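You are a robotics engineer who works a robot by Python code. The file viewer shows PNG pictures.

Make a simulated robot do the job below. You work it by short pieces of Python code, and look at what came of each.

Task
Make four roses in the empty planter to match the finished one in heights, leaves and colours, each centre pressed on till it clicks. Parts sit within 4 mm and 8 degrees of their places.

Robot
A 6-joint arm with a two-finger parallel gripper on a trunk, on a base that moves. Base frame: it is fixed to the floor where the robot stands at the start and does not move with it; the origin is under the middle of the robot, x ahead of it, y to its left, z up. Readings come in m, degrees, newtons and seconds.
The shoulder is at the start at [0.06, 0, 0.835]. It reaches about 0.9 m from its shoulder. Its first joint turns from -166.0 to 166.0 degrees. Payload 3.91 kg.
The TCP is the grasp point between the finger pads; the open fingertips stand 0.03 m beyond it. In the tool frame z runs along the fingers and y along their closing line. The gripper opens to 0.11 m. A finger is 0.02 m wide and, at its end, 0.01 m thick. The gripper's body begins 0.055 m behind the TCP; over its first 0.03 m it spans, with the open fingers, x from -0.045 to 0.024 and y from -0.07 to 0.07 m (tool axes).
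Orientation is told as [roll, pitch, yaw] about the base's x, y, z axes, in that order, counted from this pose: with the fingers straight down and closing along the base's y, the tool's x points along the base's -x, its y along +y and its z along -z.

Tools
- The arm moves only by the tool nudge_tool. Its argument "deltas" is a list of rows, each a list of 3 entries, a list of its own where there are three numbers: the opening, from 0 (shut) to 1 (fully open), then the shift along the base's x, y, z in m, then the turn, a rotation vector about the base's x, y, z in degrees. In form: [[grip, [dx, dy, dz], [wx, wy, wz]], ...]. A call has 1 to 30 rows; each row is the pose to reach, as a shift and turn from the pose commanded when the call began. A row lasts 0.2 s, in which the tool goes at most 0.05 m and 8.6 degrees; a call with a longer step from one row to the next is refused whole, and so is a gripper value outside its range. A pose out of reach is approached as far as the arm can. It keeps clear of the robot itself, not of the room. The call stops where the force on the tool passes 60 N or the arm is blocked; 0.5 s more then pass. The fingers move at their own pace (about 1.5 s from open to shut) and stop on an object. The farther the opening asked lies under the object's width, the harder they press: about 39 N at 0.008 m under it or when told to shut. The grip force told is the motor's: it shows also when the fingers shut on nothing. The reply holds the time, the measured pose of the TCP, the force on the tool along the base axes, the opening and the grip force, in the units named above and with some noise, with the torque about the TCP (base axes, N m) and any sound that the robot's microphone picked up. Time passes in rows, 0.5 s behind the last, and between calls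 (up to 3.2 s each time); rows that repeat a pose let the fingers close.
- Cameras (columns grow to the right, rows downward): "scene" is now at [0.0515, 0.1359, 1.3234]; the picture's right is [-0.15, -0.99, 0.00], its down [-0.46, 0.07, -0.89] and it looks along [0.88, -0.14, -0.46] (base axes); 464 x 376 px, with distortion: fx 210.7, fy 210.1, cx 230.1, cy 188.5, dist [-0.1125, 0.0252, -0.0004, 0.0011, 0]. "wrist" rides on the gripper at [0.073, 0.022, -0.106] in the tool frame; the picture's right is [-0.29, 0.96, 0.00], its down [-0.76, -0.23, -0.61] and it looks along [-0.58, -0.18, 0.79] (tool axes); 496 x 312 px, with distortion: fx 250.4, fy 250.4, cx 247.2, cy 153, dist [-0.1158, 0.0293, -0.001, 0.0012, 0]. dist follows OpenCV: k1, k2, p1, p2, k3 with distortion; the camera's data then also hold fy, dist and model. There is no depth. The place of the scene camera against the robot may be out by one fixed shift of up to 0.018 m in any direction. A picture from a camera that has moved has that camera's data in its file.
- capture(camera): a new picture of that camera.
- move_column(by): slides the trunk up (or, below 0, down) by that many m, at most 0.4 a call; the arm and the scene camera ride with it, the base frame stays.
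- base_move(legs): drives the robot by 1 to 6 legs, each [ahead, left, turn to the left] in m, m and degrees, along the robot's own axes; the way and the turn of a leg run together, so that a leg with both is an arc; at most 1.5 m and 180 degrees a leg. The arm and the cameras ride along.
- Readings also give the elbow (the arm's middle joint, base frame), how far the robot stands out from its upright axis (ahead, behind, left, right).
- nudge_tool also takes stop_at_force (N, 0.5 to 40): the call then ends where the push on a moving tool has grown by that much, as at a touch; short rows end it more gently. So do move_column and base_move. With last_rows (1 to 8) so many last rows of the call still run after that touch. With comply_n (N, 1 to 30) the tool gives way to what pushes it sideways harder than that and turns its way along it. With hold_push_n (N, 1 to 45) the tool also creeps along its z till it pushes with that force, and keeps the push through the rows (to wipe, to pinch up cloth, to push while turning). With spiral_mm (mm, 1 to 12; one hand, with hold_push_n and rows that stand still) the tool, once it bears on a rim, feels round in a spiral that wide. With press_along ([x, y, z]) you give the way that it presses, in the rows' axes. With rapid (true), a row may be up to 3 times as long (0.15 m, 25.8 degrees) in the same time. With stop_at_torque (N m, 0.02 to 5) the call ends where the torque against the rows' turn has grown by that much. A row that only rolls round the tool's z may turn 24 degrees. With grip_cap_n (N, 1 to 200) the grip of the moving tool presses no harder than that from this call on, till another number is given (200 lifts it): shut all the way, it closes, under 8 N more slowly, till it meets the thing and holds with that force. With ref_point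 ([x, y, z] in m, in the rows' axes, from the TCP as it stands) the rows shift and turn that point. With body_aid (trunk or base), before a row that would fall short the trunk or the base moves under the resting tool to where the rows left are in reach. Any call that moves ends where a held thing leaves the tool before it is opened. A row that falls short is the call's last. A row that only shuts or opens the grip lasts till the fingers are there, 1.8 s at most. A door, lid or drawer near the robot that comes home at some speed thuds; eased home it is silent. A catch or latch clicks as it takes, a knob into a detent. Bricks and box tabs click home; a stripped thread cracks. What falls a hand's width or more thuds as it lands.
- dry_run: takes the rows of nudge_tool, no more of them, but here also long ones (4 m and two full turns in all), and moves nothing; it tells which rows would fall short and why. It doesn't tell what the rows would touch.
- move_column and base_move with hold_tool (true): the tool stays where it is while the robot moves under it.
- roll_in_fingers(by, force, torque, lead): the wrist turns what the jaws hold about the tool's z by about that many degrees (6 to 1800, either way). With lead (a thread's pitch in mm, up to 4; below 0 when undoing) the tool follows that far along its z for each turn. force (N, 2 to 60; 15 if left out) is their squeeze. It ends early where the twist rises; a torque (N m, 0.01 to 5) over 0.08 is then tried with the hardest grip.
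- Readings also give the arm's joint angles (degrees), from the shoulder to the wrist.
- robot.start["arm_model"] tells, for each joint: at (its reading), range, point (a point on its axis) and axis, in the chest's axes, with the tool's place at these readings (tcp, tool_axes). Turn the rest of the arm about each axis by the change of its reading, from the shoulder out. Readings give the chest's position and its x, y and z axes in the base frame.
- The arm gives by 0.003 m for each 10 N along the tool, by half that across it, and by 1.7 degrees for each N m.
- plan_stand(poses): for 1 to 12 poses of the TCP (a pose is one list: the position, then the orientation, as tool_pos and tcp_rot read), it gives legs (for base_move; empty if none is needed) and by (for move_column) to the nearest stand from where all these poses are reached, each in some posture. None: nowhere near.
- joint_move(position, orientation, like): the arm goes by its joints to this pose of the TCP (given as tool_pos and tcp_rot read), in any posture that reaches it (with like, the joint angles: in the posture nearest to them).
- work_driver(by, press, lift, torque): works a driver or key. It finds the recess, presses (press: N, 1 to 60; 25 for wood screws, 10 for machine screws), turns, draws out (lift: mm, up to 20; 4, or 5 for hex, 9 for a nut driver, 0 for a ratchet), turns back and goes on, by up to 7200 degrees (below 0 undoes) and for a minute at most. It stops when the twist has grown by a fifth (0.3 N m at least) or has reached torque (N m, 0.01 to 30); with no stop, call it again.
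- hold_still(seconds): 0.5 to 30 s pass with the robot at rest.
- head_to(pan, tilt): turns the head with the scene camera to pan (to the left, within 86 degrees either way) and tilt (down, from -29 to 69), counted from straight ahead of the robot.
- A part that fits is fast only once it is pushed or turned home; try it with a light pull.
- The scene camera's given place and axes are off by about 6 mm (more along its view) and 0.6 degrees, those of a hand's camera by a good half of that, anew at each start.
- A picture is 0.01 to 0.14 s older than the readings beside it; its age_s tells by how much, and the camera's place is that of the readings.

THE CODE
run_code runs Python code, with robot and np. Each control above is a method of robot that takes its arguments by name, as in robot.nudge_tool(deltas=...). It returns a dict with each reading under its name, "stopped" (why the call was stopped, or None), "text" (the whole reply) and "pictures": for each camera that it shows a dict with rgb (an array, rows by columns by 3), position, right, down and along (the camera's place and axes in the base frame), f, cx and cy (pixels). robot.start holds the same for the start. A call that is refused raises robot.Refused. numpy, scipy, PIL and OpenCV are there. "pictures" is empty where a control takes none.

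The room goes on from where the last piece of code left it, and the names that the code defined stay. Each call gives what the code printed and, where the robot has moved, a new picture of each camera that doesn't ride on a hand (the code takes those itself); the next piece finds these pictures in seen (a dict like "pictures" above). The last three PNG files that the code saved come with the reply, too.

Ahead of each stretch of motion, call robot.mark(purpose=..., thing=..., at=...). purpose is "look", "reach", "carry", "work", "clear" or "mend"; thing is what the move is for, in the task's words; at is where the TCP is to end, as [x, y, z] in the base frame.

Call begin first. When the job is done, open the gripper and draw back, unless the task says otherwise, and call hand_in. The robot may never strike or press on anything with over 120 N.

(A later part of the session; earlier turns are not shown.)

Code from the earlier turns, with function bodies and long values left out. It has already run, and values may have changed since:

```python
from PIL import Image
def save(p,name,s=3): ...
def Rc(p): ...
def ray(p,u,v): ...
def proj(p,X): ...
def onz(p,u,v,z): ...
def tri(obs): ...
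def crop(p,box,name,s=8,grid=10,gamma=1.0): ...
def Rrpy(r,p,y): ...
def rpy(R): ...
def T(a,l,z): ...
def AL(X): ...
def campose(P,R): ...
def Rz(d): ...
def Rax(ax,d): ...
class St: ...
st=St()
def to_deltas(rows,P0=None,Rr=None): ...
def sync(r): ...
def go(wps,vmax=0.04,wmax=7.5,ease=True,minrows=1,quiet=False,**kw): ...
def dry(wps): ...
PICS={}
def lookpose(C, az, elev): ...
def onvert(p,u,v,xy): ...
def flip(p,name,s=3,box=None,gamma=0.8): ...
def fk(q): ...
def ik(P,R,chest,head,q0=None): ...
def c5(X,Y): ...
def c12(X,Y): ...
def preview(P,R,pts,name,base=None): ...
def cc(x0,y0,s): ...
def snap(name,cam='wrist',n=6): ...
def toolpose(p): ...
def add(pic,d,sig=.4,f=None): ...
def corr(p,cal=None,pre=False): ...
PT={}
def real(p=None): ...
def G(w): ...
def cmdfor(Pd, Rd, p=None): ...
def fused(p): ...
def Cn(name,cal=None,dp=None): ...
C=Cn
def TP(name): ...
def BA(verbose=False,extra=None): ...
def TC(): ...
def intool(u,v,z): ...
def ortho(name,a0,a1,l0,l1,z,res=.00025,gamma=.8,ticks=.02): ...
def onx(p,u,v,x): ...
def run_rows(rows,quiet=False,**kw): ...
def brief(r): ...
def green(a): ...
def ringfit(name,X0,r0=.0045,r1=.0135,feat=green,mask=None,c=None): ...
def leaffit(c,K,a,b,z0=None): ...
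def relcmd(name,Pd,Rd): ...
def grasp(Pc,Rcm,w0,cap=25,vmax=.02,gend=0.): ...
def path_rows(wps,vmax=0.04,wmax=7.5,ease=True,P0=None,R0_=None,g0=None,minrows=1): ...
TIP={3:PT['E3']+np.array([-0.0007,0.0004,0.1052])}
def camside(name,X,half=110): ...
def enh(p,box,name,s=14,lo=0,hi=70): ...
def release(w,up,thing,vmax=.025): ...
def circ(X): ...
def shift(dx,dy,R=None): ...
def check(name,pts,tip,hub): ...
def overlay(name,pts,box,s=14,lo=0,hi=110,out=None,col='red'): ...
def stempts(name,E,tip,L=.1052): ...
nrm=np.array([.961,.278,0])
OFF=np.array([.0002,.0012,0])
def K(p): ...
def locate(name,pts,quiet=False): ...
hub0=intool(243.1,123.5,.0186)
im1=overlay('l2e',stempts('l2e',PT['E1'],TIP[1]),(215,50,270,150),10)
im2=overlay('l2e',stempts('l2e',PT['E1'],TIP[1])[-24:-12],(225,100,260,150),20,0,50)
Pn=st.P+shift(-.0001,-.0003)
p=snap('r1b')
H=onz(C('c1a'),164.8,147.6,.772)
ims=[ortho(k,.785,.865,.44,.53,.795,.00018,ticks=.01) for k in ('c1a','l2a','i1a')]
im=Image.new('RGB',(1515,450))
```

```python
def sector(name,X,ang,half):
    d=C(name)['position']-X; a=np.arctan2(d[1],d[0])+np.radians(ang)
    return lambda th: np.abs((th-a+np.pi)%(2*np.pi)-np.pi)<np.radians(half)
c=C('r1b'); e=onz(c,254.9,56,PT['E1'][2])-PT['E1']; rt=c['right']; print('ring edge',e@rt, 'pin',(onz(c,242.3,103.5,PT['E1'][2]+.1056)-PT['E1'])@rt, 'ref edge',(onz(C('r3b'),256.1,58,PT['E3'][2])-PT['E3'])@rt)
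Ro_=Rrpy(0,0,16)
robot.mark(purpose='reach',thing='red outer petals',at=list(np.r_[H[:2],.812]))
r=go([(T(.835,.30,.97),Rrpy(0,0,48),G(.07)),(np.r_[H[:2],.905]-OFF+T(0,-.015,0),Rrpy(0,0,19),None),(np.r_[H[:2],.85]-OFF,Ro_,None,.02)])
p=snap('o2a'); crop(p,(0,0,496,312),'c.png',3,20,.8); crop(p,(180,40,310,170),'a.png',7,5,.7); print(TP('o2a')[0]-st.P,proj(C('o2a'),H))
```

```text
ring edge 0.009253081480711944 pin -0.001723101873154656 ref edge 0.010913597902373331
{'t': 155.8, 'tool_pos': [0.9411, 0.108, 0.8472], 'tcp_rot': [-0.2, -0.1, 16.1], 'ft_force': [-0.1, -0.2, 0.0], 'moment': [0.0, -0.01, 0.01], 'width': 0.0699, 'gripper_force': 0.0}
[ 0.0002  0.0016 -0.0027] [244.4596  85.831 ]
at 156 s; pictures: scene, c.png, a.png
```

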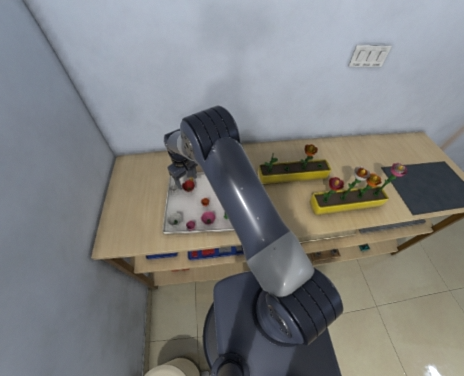

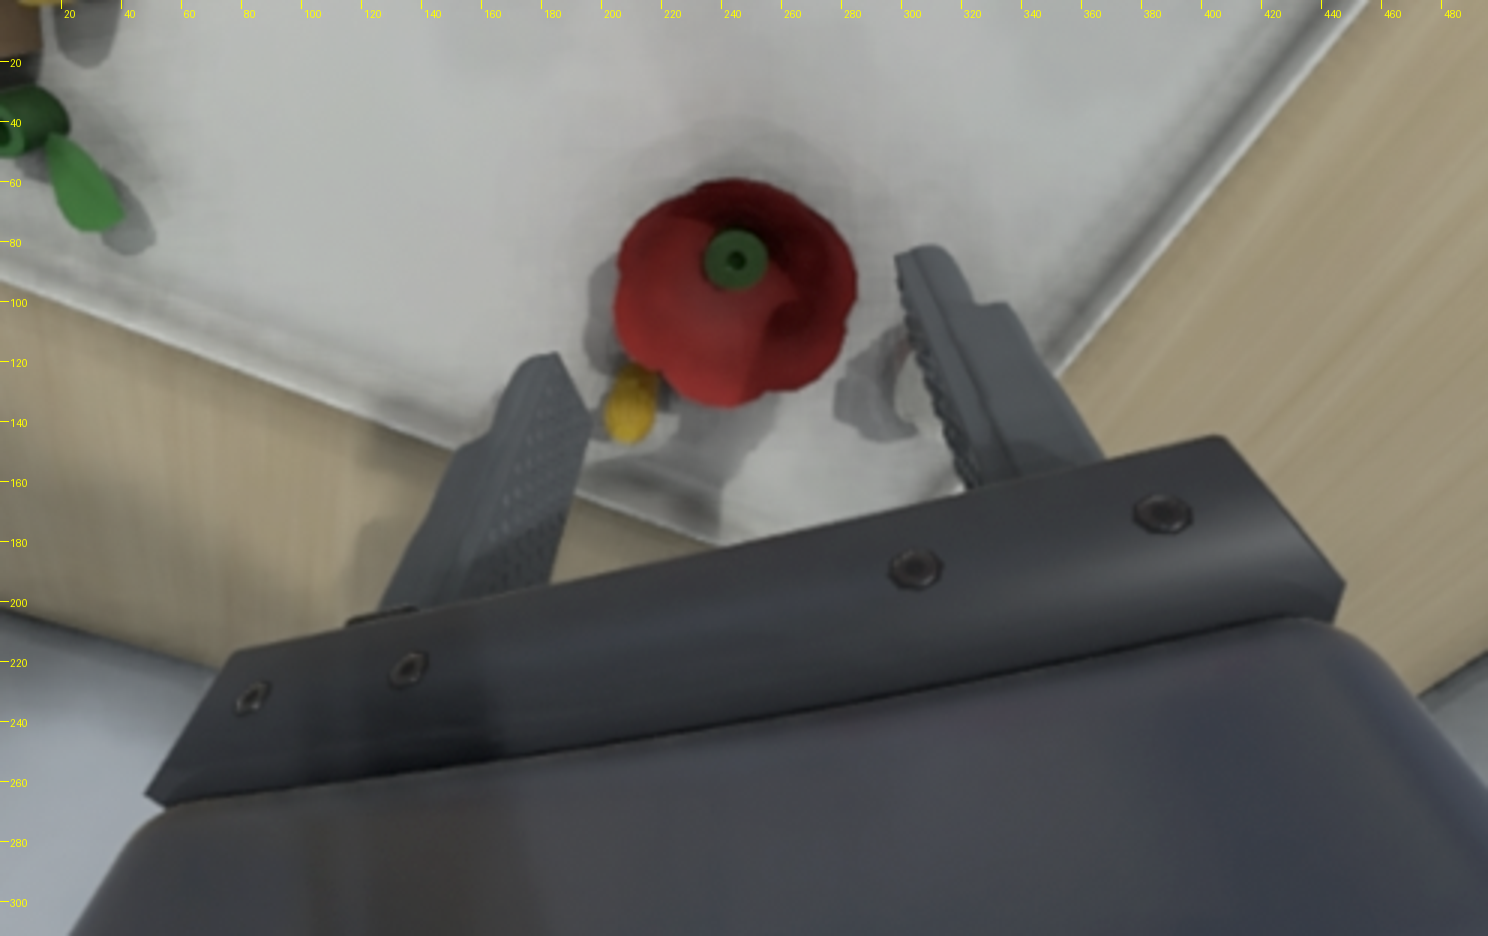

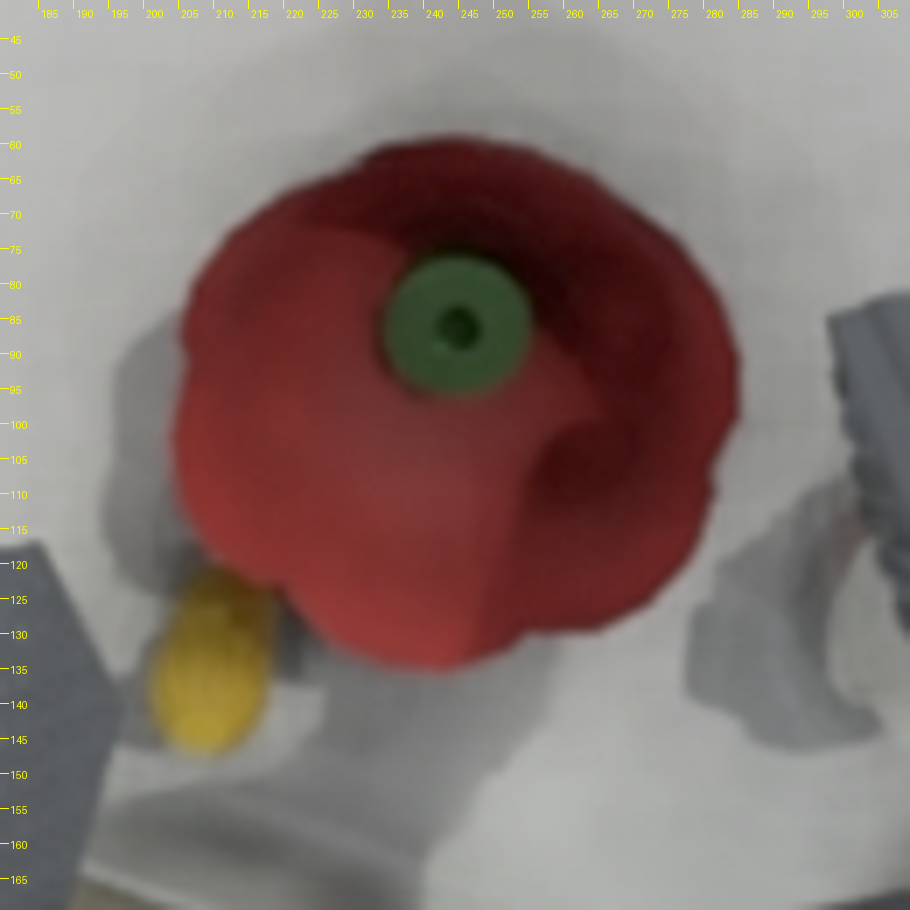

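```python
TIP[1]=PT['E1']+np.array([.0001,.0003,.1056])
add('o2a',dict(h_red=(245.0,86.3)),.3); add('c1a',dict(h_red=(164.8,147.6)),.4); BA(); H=PT['h_red']; print(AL(H))
P,R=TP('o2a'); print(P-st.P)
Pn=np.r_[H[:2],.8130]-np.array([.0002,.0013,-.0018])
rows=path_rows([(Pn,None,None)],vmax=.014)
rows+=[(Pn,st.R,G(w)) for w in (.065,.060,.056,.052,.046)]
r=run_rows(rows,grip_cap_n=7.5)
p=snap('o2b'); crop(p,(170,60,320,180),'a.png',7,5,.6); print(TP('o2b')[0],TP('o2b')[0]-st.P)
```

```text
rms 0.491 w [ 0.1273 -0.3678 -0.0425] [ 4.3101  2.0994 -2.0203] sd [0.0963 0.0724 0.0724] [0.2563 0.4374 0.6438] fing [-0.2143  0.7629 -0.1063]
[0.8158 0.4813 0.7726]
[ 0.0001  0.0016 -0.0027]
{'t': 159.0, 'tool_pos': [0.9412, 0.1065, 0.8129], 'tcp_rot': [-0.3, -0.3, 16.1], 'ft_force': [-0.6, 0.1, 0.3], 'moment': [-0.02, 0.0, -0.01], 'width': 0.0545, 'gripper_force': 5.3}
   ['mean force: [-0.14, -0.09, 0.18]']
[0.9409 0.1069 0.8125] [ 0.      0.0004 -0.0023]
at 159 s; pictures: scene, a.png
```

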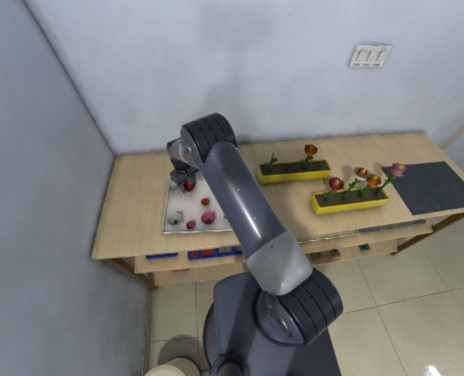

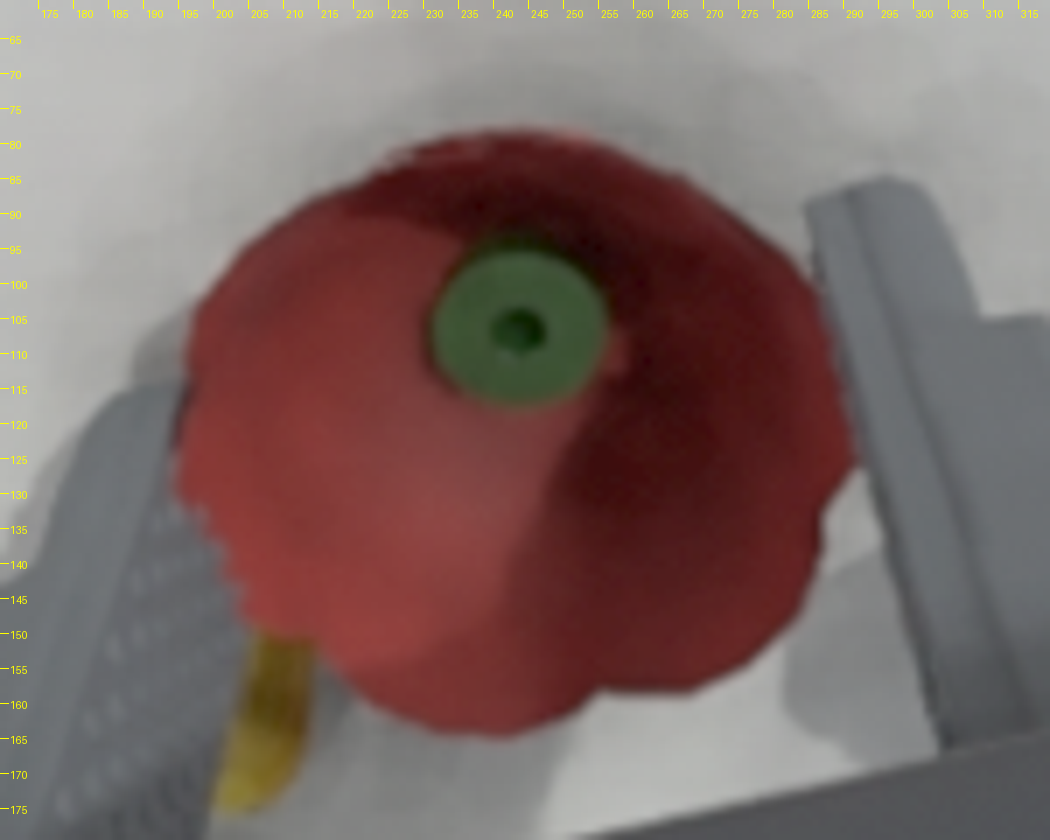

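```python
st.P=st.P+np.array([0,.0009,-.0022]); OFF=np.zeros(3)
ZH=.0402; hub0=intool(243.7,106.9,ZH); print(hub0)
Ro=Rrpy(0,0,-24)
Ph=np.r_[TIP[1][:2],TIP[1][2]+.003+ZH+.0103]-Ro@np.r_[hub0[:2],0]
robot.mark(purpose='carry',thing='red outer petals onto first stem',at=list(np.r_[TIP[1][:2],.946]))
r=go([(st.P+[0,0,.06],None,None,.025),(T(.835,.34,.96),Rrpy(0,0,-3),None),(Ph+T(0,.05,.02),Rrpy(0,0,-22),None),(Ph+[0,0,.008],Ro,None,.025),(Ph,Ro,None,.012)])
t=check('o2c',dict(E2=180),TIP[1],hub0)
overlay('o2c',stempts('o2c',PT['E1'],TIP[1]),(215,35,280,125),11,out='a.png')
```

```text
[ 0.0001 -0.0002  0.0402]
{'t': 163.2, 'tool_pos': [0.8203, -0.2371, 0.9751], 'tcp_rot': [-0.2, -0.4, -24.1], 'ft_force': [-0.4, -0.6, -0.3], 'moment': [0.0, -0.01, 0.01], 'width': 0.0545, 'gripper_force': 5.4}
   E2 [176.7054  76.6926] [0.6898 0.0915] 0.0015
tip in tool [ 0.666  -0.548  53.4659] off [ 0.5955 -0.3394] [ -0.0746  -0.4961 -24.1798] real-cmd [ 0.2889  0.3184 -0.0311]
at 163 s; pictures: scene, a.png
```

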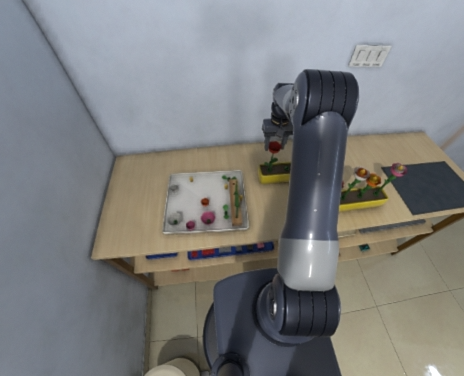

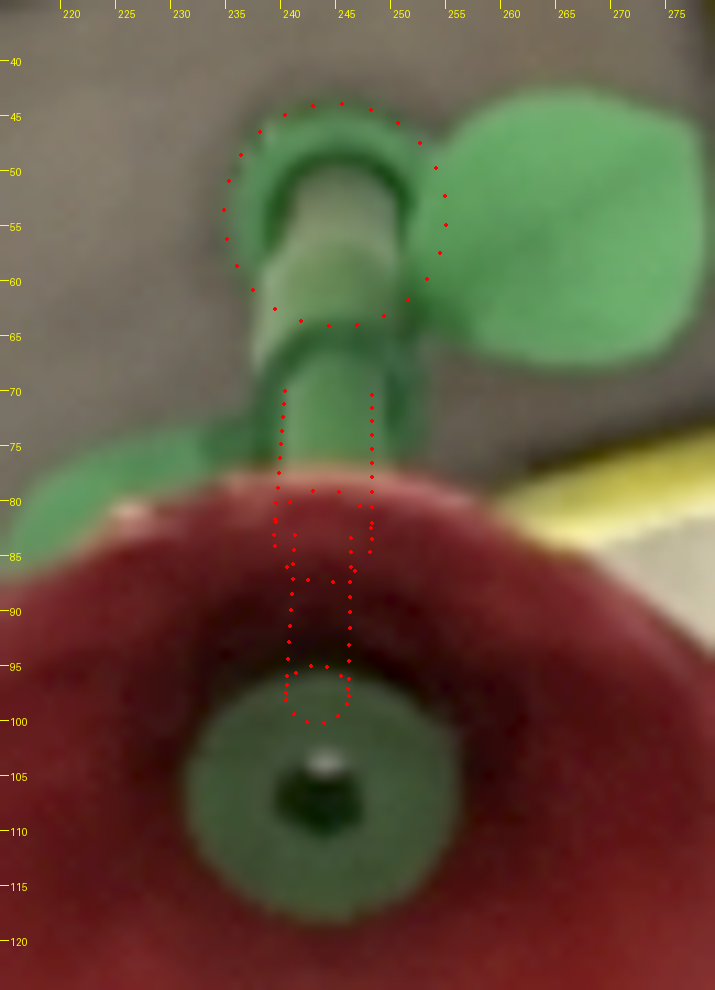

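```python
Pn=st.P+shift(.0002,.0001)
r=go([(Pn-[0,0,.001],None,None,.001),(Pn-[0,0,.008],None,None,.0014),(np.r_[Pn[:2],.942],None,None,.0045)],ease=False,stop_at_force=4)
t=check('o2d',dict(E2=180),TIP[1],hub0); crop(PICS['o2d'],(190,50,300,170),'a.png',7,5,.6)
```

```text
{'t': 166.4, 'tool_pos': [0.8215, -0.2379, 0.9442], 'tcp_rot': [-0.2, -0.4, -24.1], 'ft_force': [-0.1, 0.4, 0.5], 'moment': [-0.02, -0.02, 0.0], 'width': 0.0545, 'gripper_force': 5.1}
   ["stopped in row 12: the force on the tool changed by as much as was asked; the commanded pose now lies on the row's line, as far along as the tool got"]
   E2 [168.6316  87.872 ] [ 1.2855 -0.6924] 0.0026
tip in tool [ 0.6416 -1.6012 22.9656] off [ 0.5711 -1.3927] [ -0.0535  -0.3783 -24.073 ] real-cmd [1.102  0.9471 0.2271]
at 166 s; pictures: scene, a.png
```

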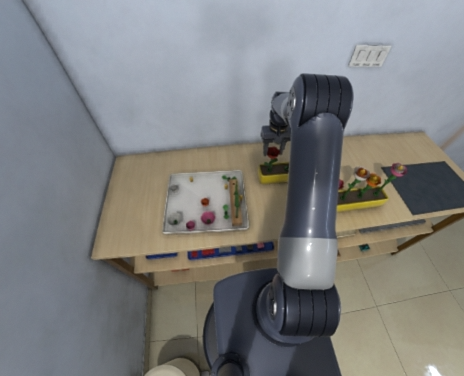

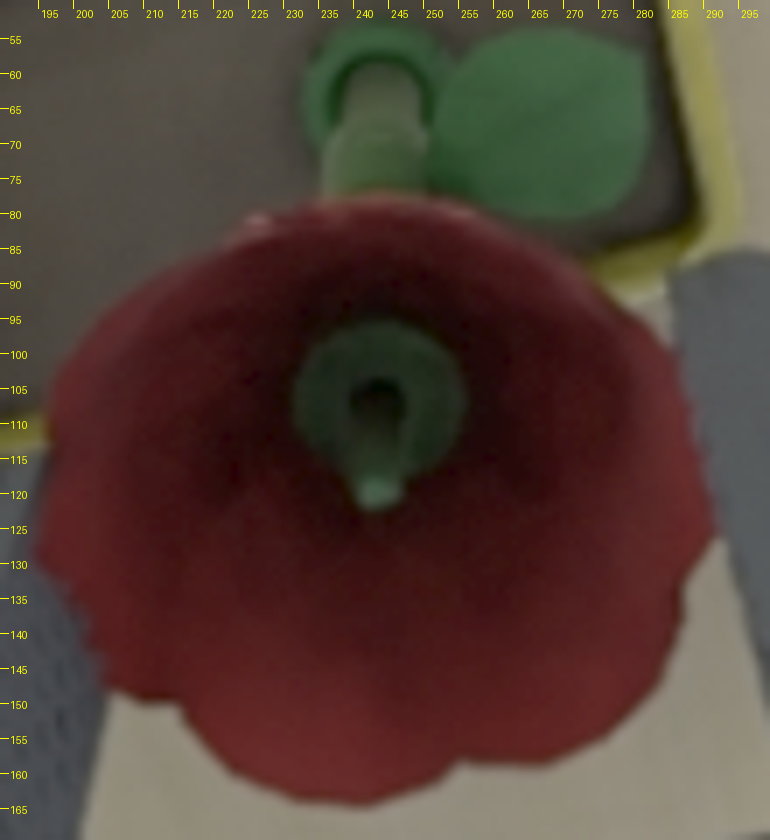

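```python
r=release(.072,.04,'red outer petals')
p=snap('r1c'); locate('r1c',dict(E2=180))
overlay('r1c',stempts('r1c',PT['E1'],TIP[1])[-48:-12],(220,35,275,110),10,0,110,out='b.png')
X,e=tri([(C('s3'),*c5(353,474)),(C('s1'),*c12(380,620))]); print(AL(X))
H=np.r_[X[:2],.771]; Ri0=Rrpy(0,0,-15)
robot.mark(purpose='reach',thing='pink inner petals',at=list(np.r_[H[:2],.812]))
r=go([(T(.79,.29,.995),Rrpy(0,0,-20),G(.05)),(T(.68,.44,.96),Ri0,None),(np.r_[H[:2],.90],None,None),(np.r_[H[:2],.85],None,None,.02)])
p=snap('i2a'); crop(p,(0,0,496,312),'c.png',3,20,.8); crop(p,(200,50,290,140),'a.png',10,5,.6); print(TP('i2a')[0]-st.P,proj(C('i2a'),H))
```

```text
{'t': 167.9, 'tool_pos': [0.8192, -0.2365, 0.9859], 'tcp_rot': [-0.2, -0.4, -24.1], 'ft_force': [-0.5, -0.9, -0.1], 'moment': [0.01, -0.01, -0.04], 'width': 0.0724, 'gripper_force': 0.0}
   E2 [178.9755  74.7482] [ 0.6977 -0.2521] 0.004
[0.6297 0.4748 0.7844]
{'t': 172.3, 'tool_pos': [0.7696, 0.1789, 0.8524], 'tcp_rot': [-0.5, -0.3, -15.2], 'ft_force': [-0.1, -0.1, 0.6], 'moment': [-0.01, 0.0, 0.0], 'width': 0.0505, 'gripper_force': 0.0}
[0.0011 0.0021 0.0028] [242.2727  82.5359]
at 172 s; pictures: scene, b.png, c.png, a.png
```

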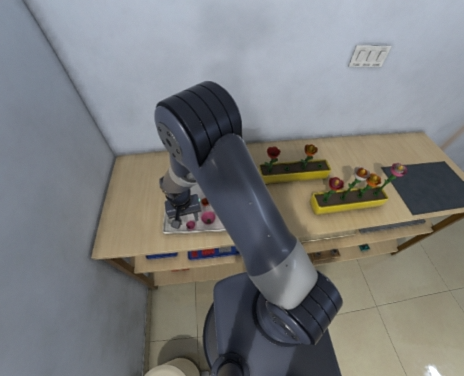

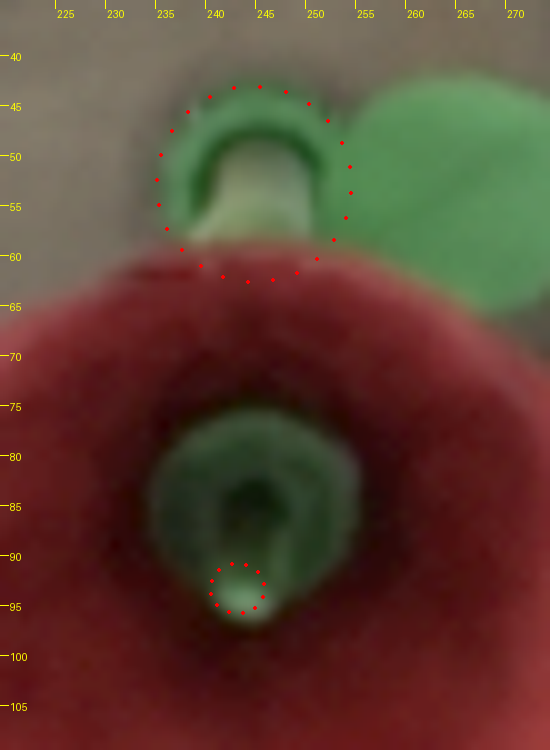

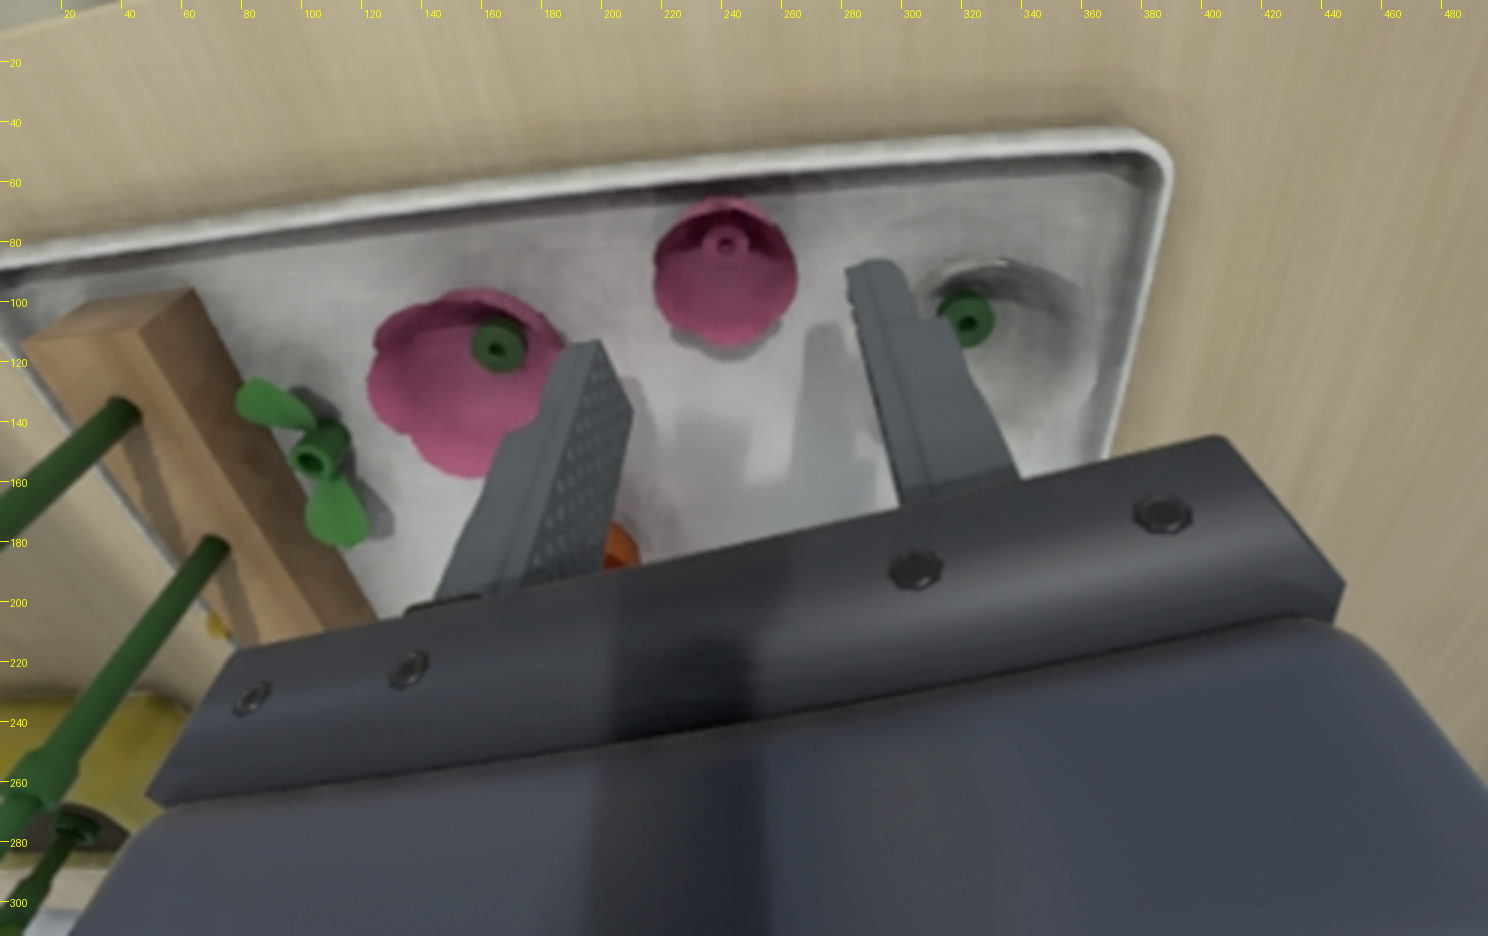

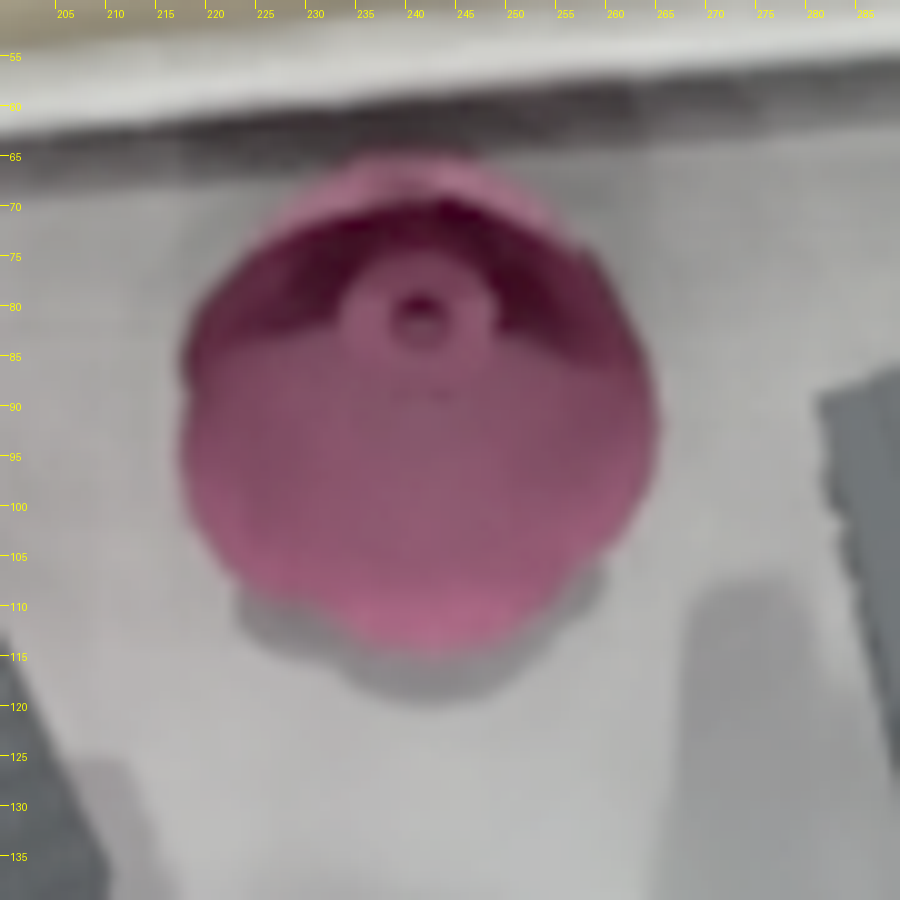

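```python
TIP[1]=onz(C('r1c'),243.9,94.4,PT['E1'][2]+.1058); print(TIP[1]-PT['E1'])
add('i2a',dict(h_wh=(322.3,106.8),k_lf3=(103.4,152.6)),.4); BA(); print(AL(PT['h_wh']),AL(PT['k_lf3']))
H=onz(C('i2a'),241.5,81.5,.771); P,R=TP('i2a'); print(AL(H),P-st.P, AL(onz(C('i2a'),165.3,115.3,.7726)))
Pn=np.r_[H[:2],.812]-np.array([.0008,.0014,.002])
rows=path_rows([(Pn,None,None)],vmax=.014)
rows+=[(Pn,st.R,G(w)) for w in (.044,.039,.035,.031,.024)]
r=run_rows(rows,grip_cap_n=7.5)
p=snap('i2b'); crop(p,(195,70,295,160),'a.png',9,5,.6); print(TP('i2b')[0],TP('i2b')[0]-st.P)
```

```text
[0.001  0.0002 0.1058]
rms 0.489 w [ 0.1327 -0.3771 -0.0394] [ 4.3326  2.1173 -2.0049] sd [0.096 0.071 0.071] [0.2545 0.4362 0.6421] fing [-0.2164  0.7589 -0.1152]
[0.6589 0.5378 0.7724] [0.6752 0.3313 0.7779]
[0.6286 0.4741 0.771 ] [0.0009 0.0019 0.0027] [0.6481 0.4042 0.7726]
{'t': 175.6, 'tool_pos': [0.7667, 0.1764, 0.811], 'tcp_rot': [-0.5, -0.1, -15.2], 'ft_force': [-0.3, 0.6, -0.6], 'moment': [0.01, -0.04, 0.02], 'width': 0.0358, 'gripper_force': 9.0}
   ['mean force: [0.09, 0.14, 0.0]']
[0.7666 0.1771 0.811 ] [0.0004 0.001  0.001 ]
at 176 s; pictures: scene, a.png
```

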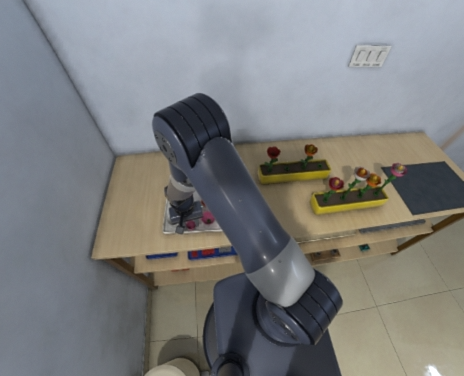

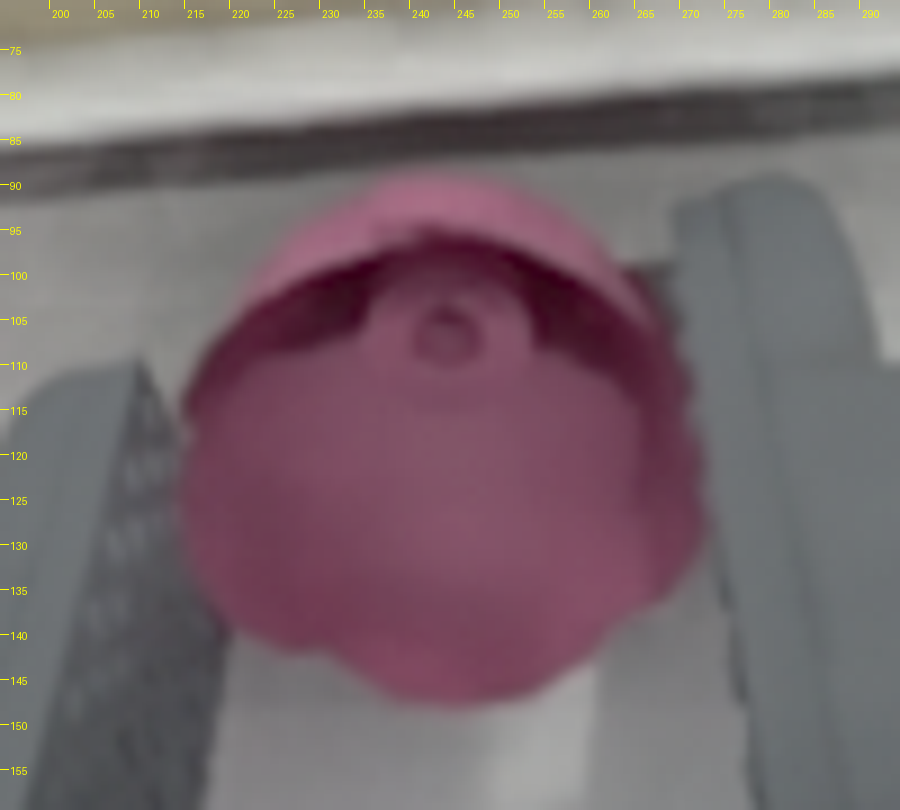

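```python
ZH=.0402; hub0=intool(244.2,107.1,ZH); print(hub0)
Ri=Rrpy(0,0,-21)
Ph=np.r_[TIP[1][:2],TIP[1][2]+.004+ZH+.0085]-Ri@np.r_[hub0[:2],0]-np.array([.0004,.0005,0])
robot.mark(purpose='carry',thing='pink inner petals onto first stem',at=list(np.r_[TIP[1][:2],.963]))
r=go([(st.P+[0,0,.055],None,None,.025),(T(.70,.435,.965),None,None),(T(.795,.29,1.0),Rrpy(0,0,-19),None),(Ph+T(-.005,.02,.025),Ri,None),(Ph+[0,0,.01],Ri,None,.02),(Ph,Ri,None,.012)])
t=check('i2c',dict(E2=180),TIP[1],hub0)
overlay('i2c',stempts('i2c',PT['E1'],TIP[1])[-48:-12],(205,35,285,125),10,out='a.png')
```

```text
[-0.0002  0.0001  0.0402]
{'t': 180.3, 'tool_pos': [0.8192, -0.2384, 0.9765], 'tcp_rot': [-0.4, -0.1, -21.0], 'ft_force': [-0.3, -0.1, 0.1], 'moment': [-0.01, 0.02, -0.01], 'width': 0.0358, 'gripper_force': 8.1}
   E2 [177.955   73.1292] [1.1586 0.2285] 0.0025
tip in tool [-1.1939  1.5139 55.1265] off [-1.0254  1.4558] [ -0.2725  -0.0673 -20.9126] real-cmd [-1.0443 -0.2261  2.4316]
at 180 s; pictures: scene, a.png
```

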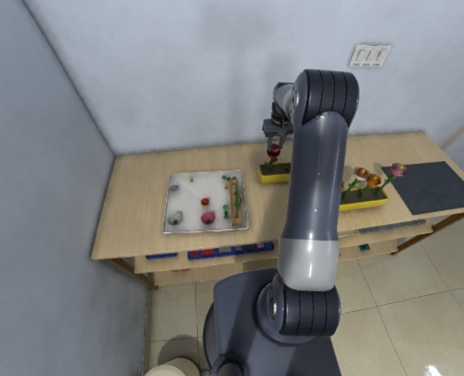

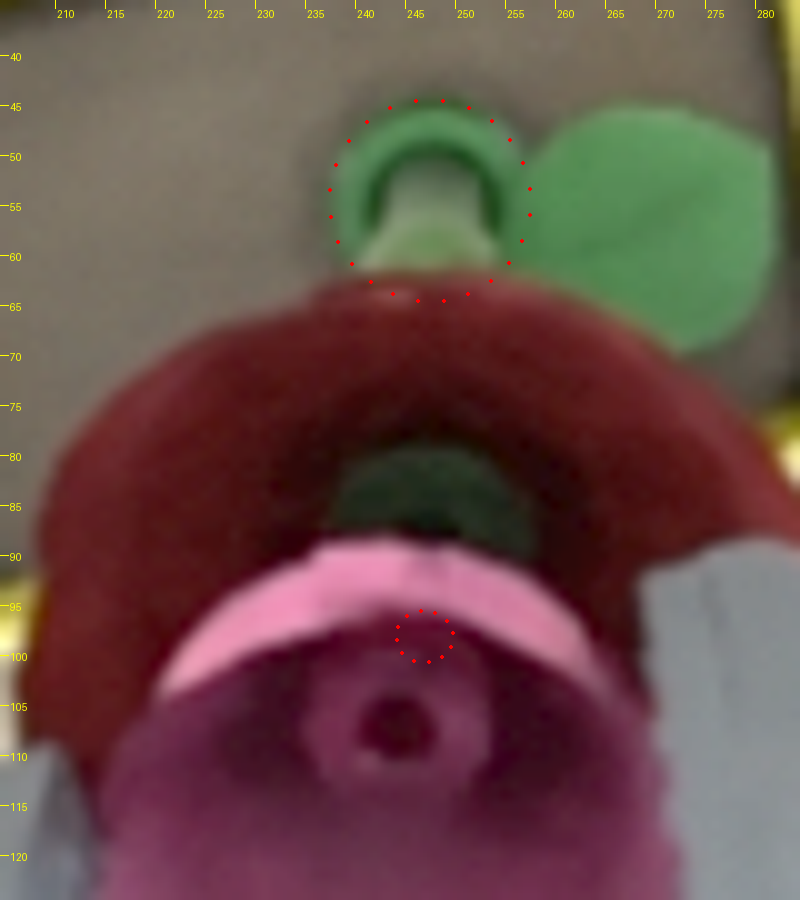

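```python
Pn=st.P+shift(-.0006,.0009)-[0,0,.004]
r=go([(Pn,None,None)],vmax=.003,ease=False)
t=check('i2d',dict(E2=180),TIP[1],hub0)
```

```text
{'t': 181.2, 'tool_pos': [0.8209, -0.2379, 0.9725], 'tcp_rot': [-0.4, -0.1, -21.0], 'ft_force': [-0.1, 0.2, 0.2], 'moment': [0.01, 0.02, 0.0], 'width': 0.0358, 'gripper_force': 8.9}
   E2 [175.5465  74.2727] [ 1.1539 -0.3165] 0.002
tip in tool [-0.5808  0.0126 50.3082] off [-0.4123 -0.0456] [ -0.3634  -0.0601 -20.7473] real-cmd [-0.7884  0.3798  1.6066]
at 181 s; pictures: scene
```

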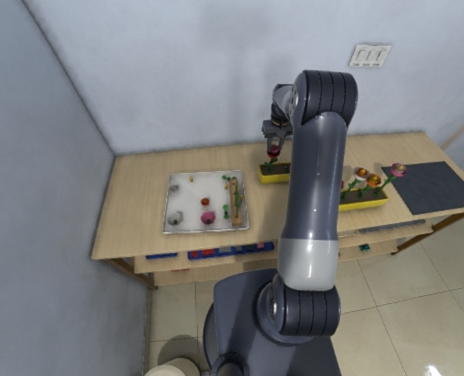

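```python
Pn=st.P+shift(-.0002,0)
r=go([(Pn-[0,0,.005],None,None,.0012),(Pn-[0,0,.0092],None,None,.002)],ease=False,stop_at_force=4)
t=check('i2e',dict(E2=180),TIP[1],hub0); crop(PICS['i2e'],(200,60,290,150),'a.png',8,5,.45)
```

```text
{'t': 182.9, 'tool_pos': [0.8217, -0.2368, 0.9622], 'tcp_rot': [-0.4, 0.0, -21.0], 'ft_force': [0.0, -0.6, 0.3], 'moment': [0.0, -0.04, 0.0], 'width': 0.0358, 'gripper_force': 8.8}
   E2 [172.2939  77.5327] [ 0.288 -0.079] 0.0037
tip in tool [-0.0984 -0.9538 40.5375] off [ 0.0701 -1.012 ] [ -0.317   -0.0674 -20.8901] real-cmd [-0.2076  1.0931  1.0314]
at 183 s; pictures: scene, a.png
```

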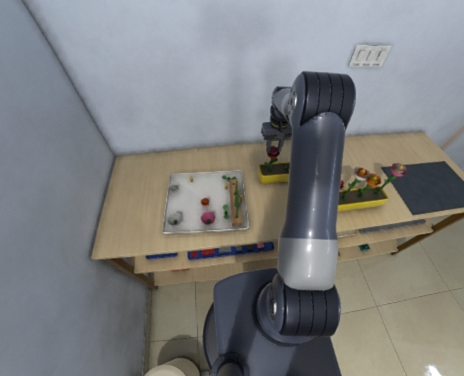

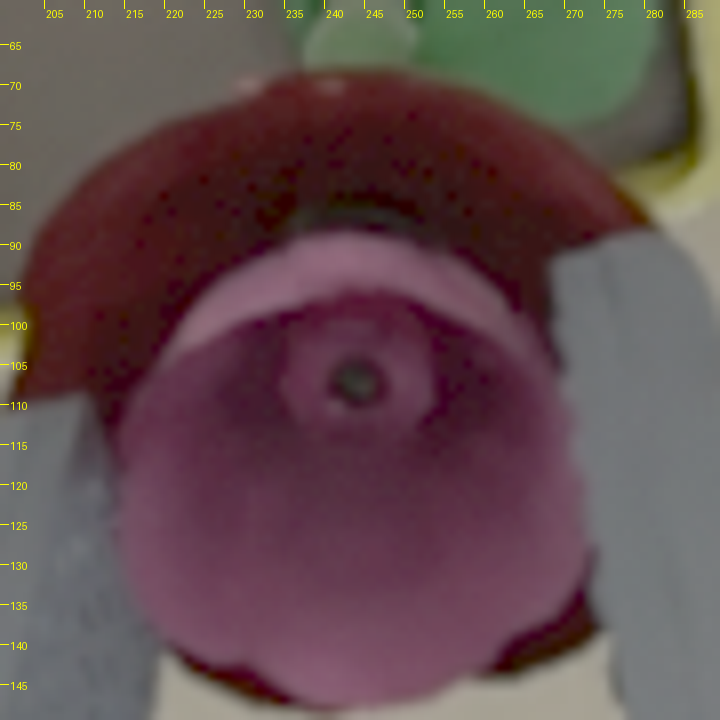

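```python
r=release(.046,.022,'pink inner petals')
p=snap('r1d'); locate('r1d',dict(E2=180))
overlay('r1d',stempts('r1d',PT['E1'],TIP[1])[-48:-12],(205,40,285,130),10,0,110,out='b.png')
H=onz(C('i1a'),327.3,59.3,.7900)
robot.mark(purpose='reach',thing='yellow centre',at=list(np.r_[H[:2],.8125]))
r=go([(T(.855,.28,.975),None,G(.03)),(np.r_[H[:2],.895]+T(0,-.02,0),None,None),(np.r_[H[:2],.845],None,None,.02)])
p=snap('c2a'); crop(p,(215,65,275,125),'a.png',12,5,.6); print(TP('c2a')[0]-st.P,proj(C('c2a'),[H,H-[0,0,.0285]]))
```

```text
{'t': 184.1, 'tool_pos': [0.8207, -0.2384, 0.985], 'tcp_rot': [-0.3, 0.0, -21.3], 'ft_force': [0.3, 0.4, -0.3], 'moment': [-0.01, 0.0, -0.01], 'width': 0.0456, 'gripper_force': 0.1}
   E2 [178.3063  71.0369] [ 1.3484 -0.7324] 0.0021
{'t': 187.5, 'tool_pos': [0.9821, 0.0802, 0.8463], 'tcp_rot': [-0.1, -0.3, -21.1], 'ft_force': [0.0, 0.1, 0.4], 'moment': [-0.01, 0.02, 0.0], 'width': 0.0303, 'gripper_force': 0.0}
[0.0005 0.0028 0.0012] [[241.132   97.9847]
 [242.1853  82.769 ]]
at 188 s; pictures: scene, b.png, a.png
```

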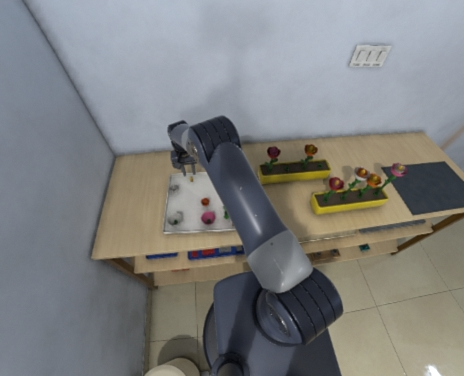

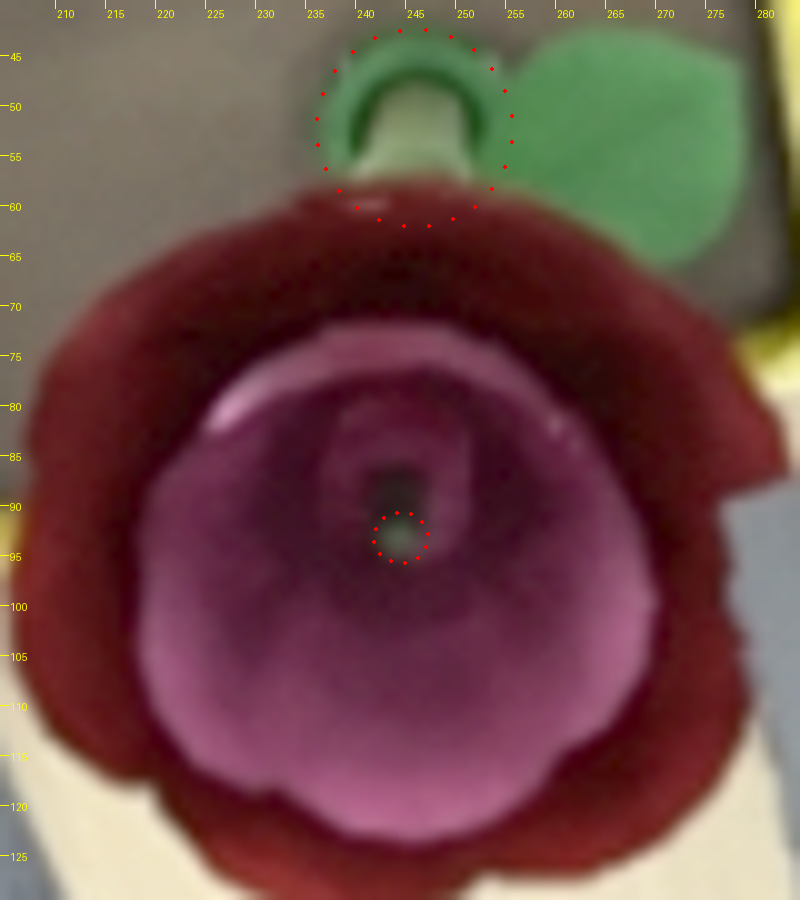

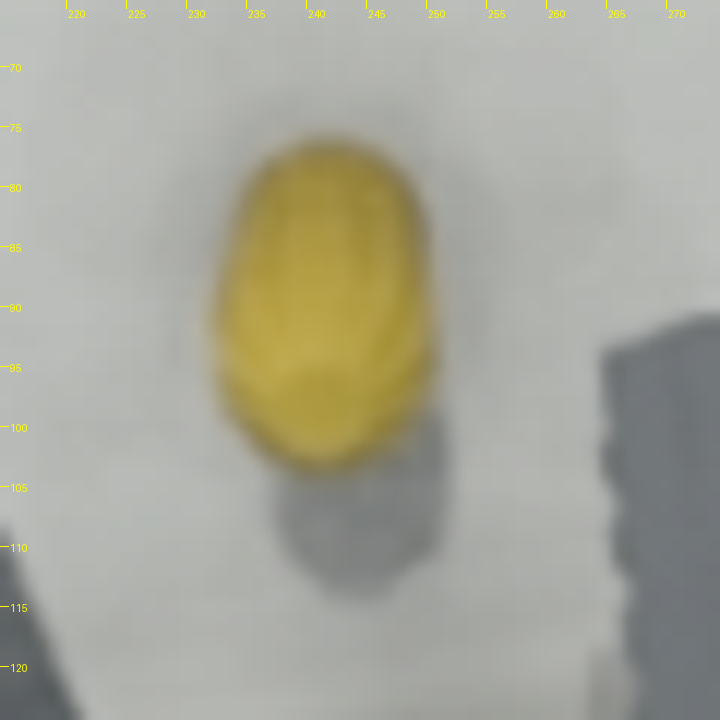

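```python
H=onz(C('c2a'),241.2,99.0,.7900); print(AL(H),proj(C('c2a'),H-[0,0,.0285]))
Pn=np.r_[H[:2],.8118]-np.array([.0005,.0020,.0008])
rows=path_rows([(Pn,None,None)],vmax=.012)
rows+=[(Pn,st.R,G(w)) for w in (.024,.019,.015,.011,.005)]
r=run_rows(rows,grip_cap_n=7.5)
p=snap('c2b'); crop(p,(215,80,275,140),'a.png',12,5,.6); print(TP('c2b')[0]-st.P,TP('c2b')[0])
```

```text
[0.8659 0.4704 0.79  ] [242.2428  83.6972]
{'t': 191.6, 'tool_pos': [0.9816, 0.0755, 0.8125], 'tcp_rot': [-0.4, -0.2, -20.9], 'ft_force': [-0.9, -0.6, 0.1], 'moment': [0.0, 0.02, -0.02], 'width': 0.0129, 'gripper_force': 9.5}
   ['mean force: [-0.09, -0.2, 0.11]']
[0.0001 0.0007 0.0009] [0.982  0.0762 0.8119]
at 192 s; pictures: scene, a.png
```

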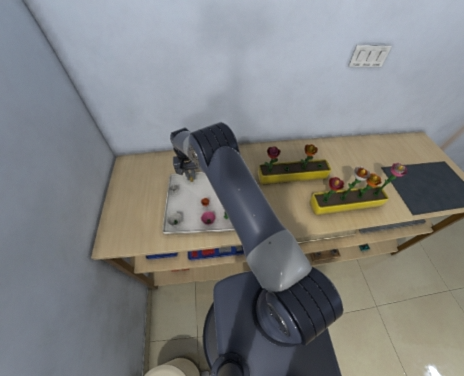

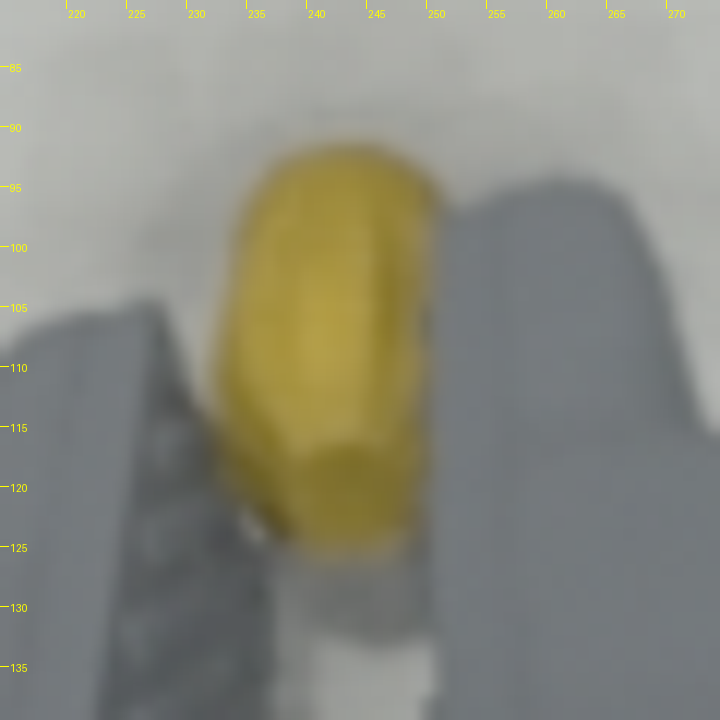

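```python
def centre_inhand(ZT,top,edge):
    t0=intool(*top,ZT); e=intool(*edge,ZT+.0285)-.0066*nrm; print(t0,e); return (e*.6+np.r_[t0[:2],e[2]]*.4)
ZT=.0217; hub0=centre_inhand(ZT,(243.2,120.5),(243.5,91.2))
Ph=np.r_[TIP[1][:2],TIP[1][2]+.003+ZT+.0285]-Ri@np.r_[hub0[:2],0]-np.array([-.0003,.0003,.001])
robot.mark(purpose='carry',thing='yellow centre onto first stem',at=list(np.r_[TIP[1][:2],.963]))
r=go([(st.P+[0,0,.05],None,None,.025),(T(.86,.33,.96),None,None),(Ph+T(0,.06,.028),Ri,None),(Ph+[0,0,.015],Ri,None,.025),(Ph,Ri,None,.012)])
t=check('c2c',dict(E2=180),TIP[1],hub0); overlay('c2c',stempts('c2c',PT['E1'],TIP[1])[-48:-12],(205,40,285,130),9,0,110,out='a.png')
```

```text
[ 0.0004 -0.0001  0.0217] [ 0.0002 -0.0003  0.0502]
{'t': 195.2, 'tool_pos': [0.8207, -0.2388, 0.976], 'tcp_rot': [-0.3, -0.2, -21.0], 'ft_force': [-0.5, 0.1, 0.2], 'moment': [-0.02, -0.04, 0.01], 'width': 0.0129, 'gripper_force': 9.4}
   E2 [175.5267  73.05  ] [ 1.5377 -0.9612] 0.0021
tip in tool [-0.2788 -0.5632 54.3166] off [-0.5725 -0.3388] [ -0.2098  -0.2716 -20.9985] real-cmd [-0.8822  1.0994  2.1122]
at 195 s; pictures: scene, a.png
```

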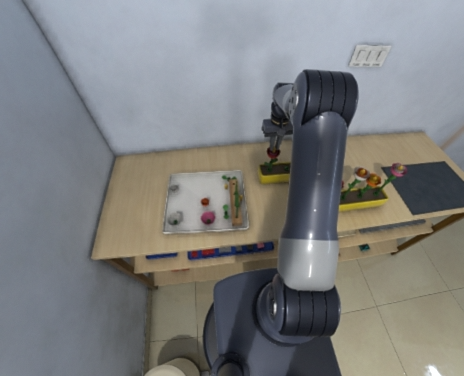

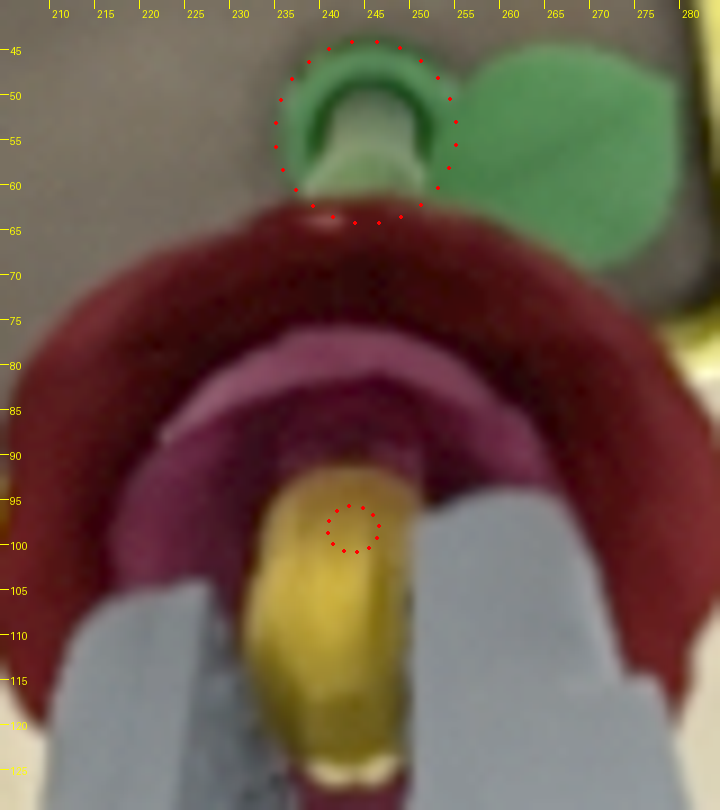

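```python
Pn=st.P+shift(-.0002,-.0003)
r=go([(Pn-[0,0,.002],None,None,.002),(Pn-[0,0,.0122],None,None,.0014)],ease=False,stop_at_force=4)
t=check('c2d',dict(E2=180),TIP[1],hub0); crop(PICS['c2d'],(205,60,285,150),'a.png',8,5,.5)
```

```text
{'t': 197.3, 'tool_pos': [0.8199, -0.239, 0.9626], 'tcp_rot': [-0.3, -0.2, -21.0], 'ft_force': [-0.6, -0.7, -0.3], 'moment': [-0.02, 0.0, -0.02], 'width': 0.0129, 'gripper_force': 9.7}
   E2 [173.0936  77.5025] [ 0.3748 -0.7415] 0.0026
tip in tool [-0.3725 -0.0239 40.692 ] off [-0.6661  0.2005] [ -0.2632  -0.1757 -21.0189] real-cmd [-1.1223  0.9226  0.6901]
at 197 s; pictures: scene, a.png
```

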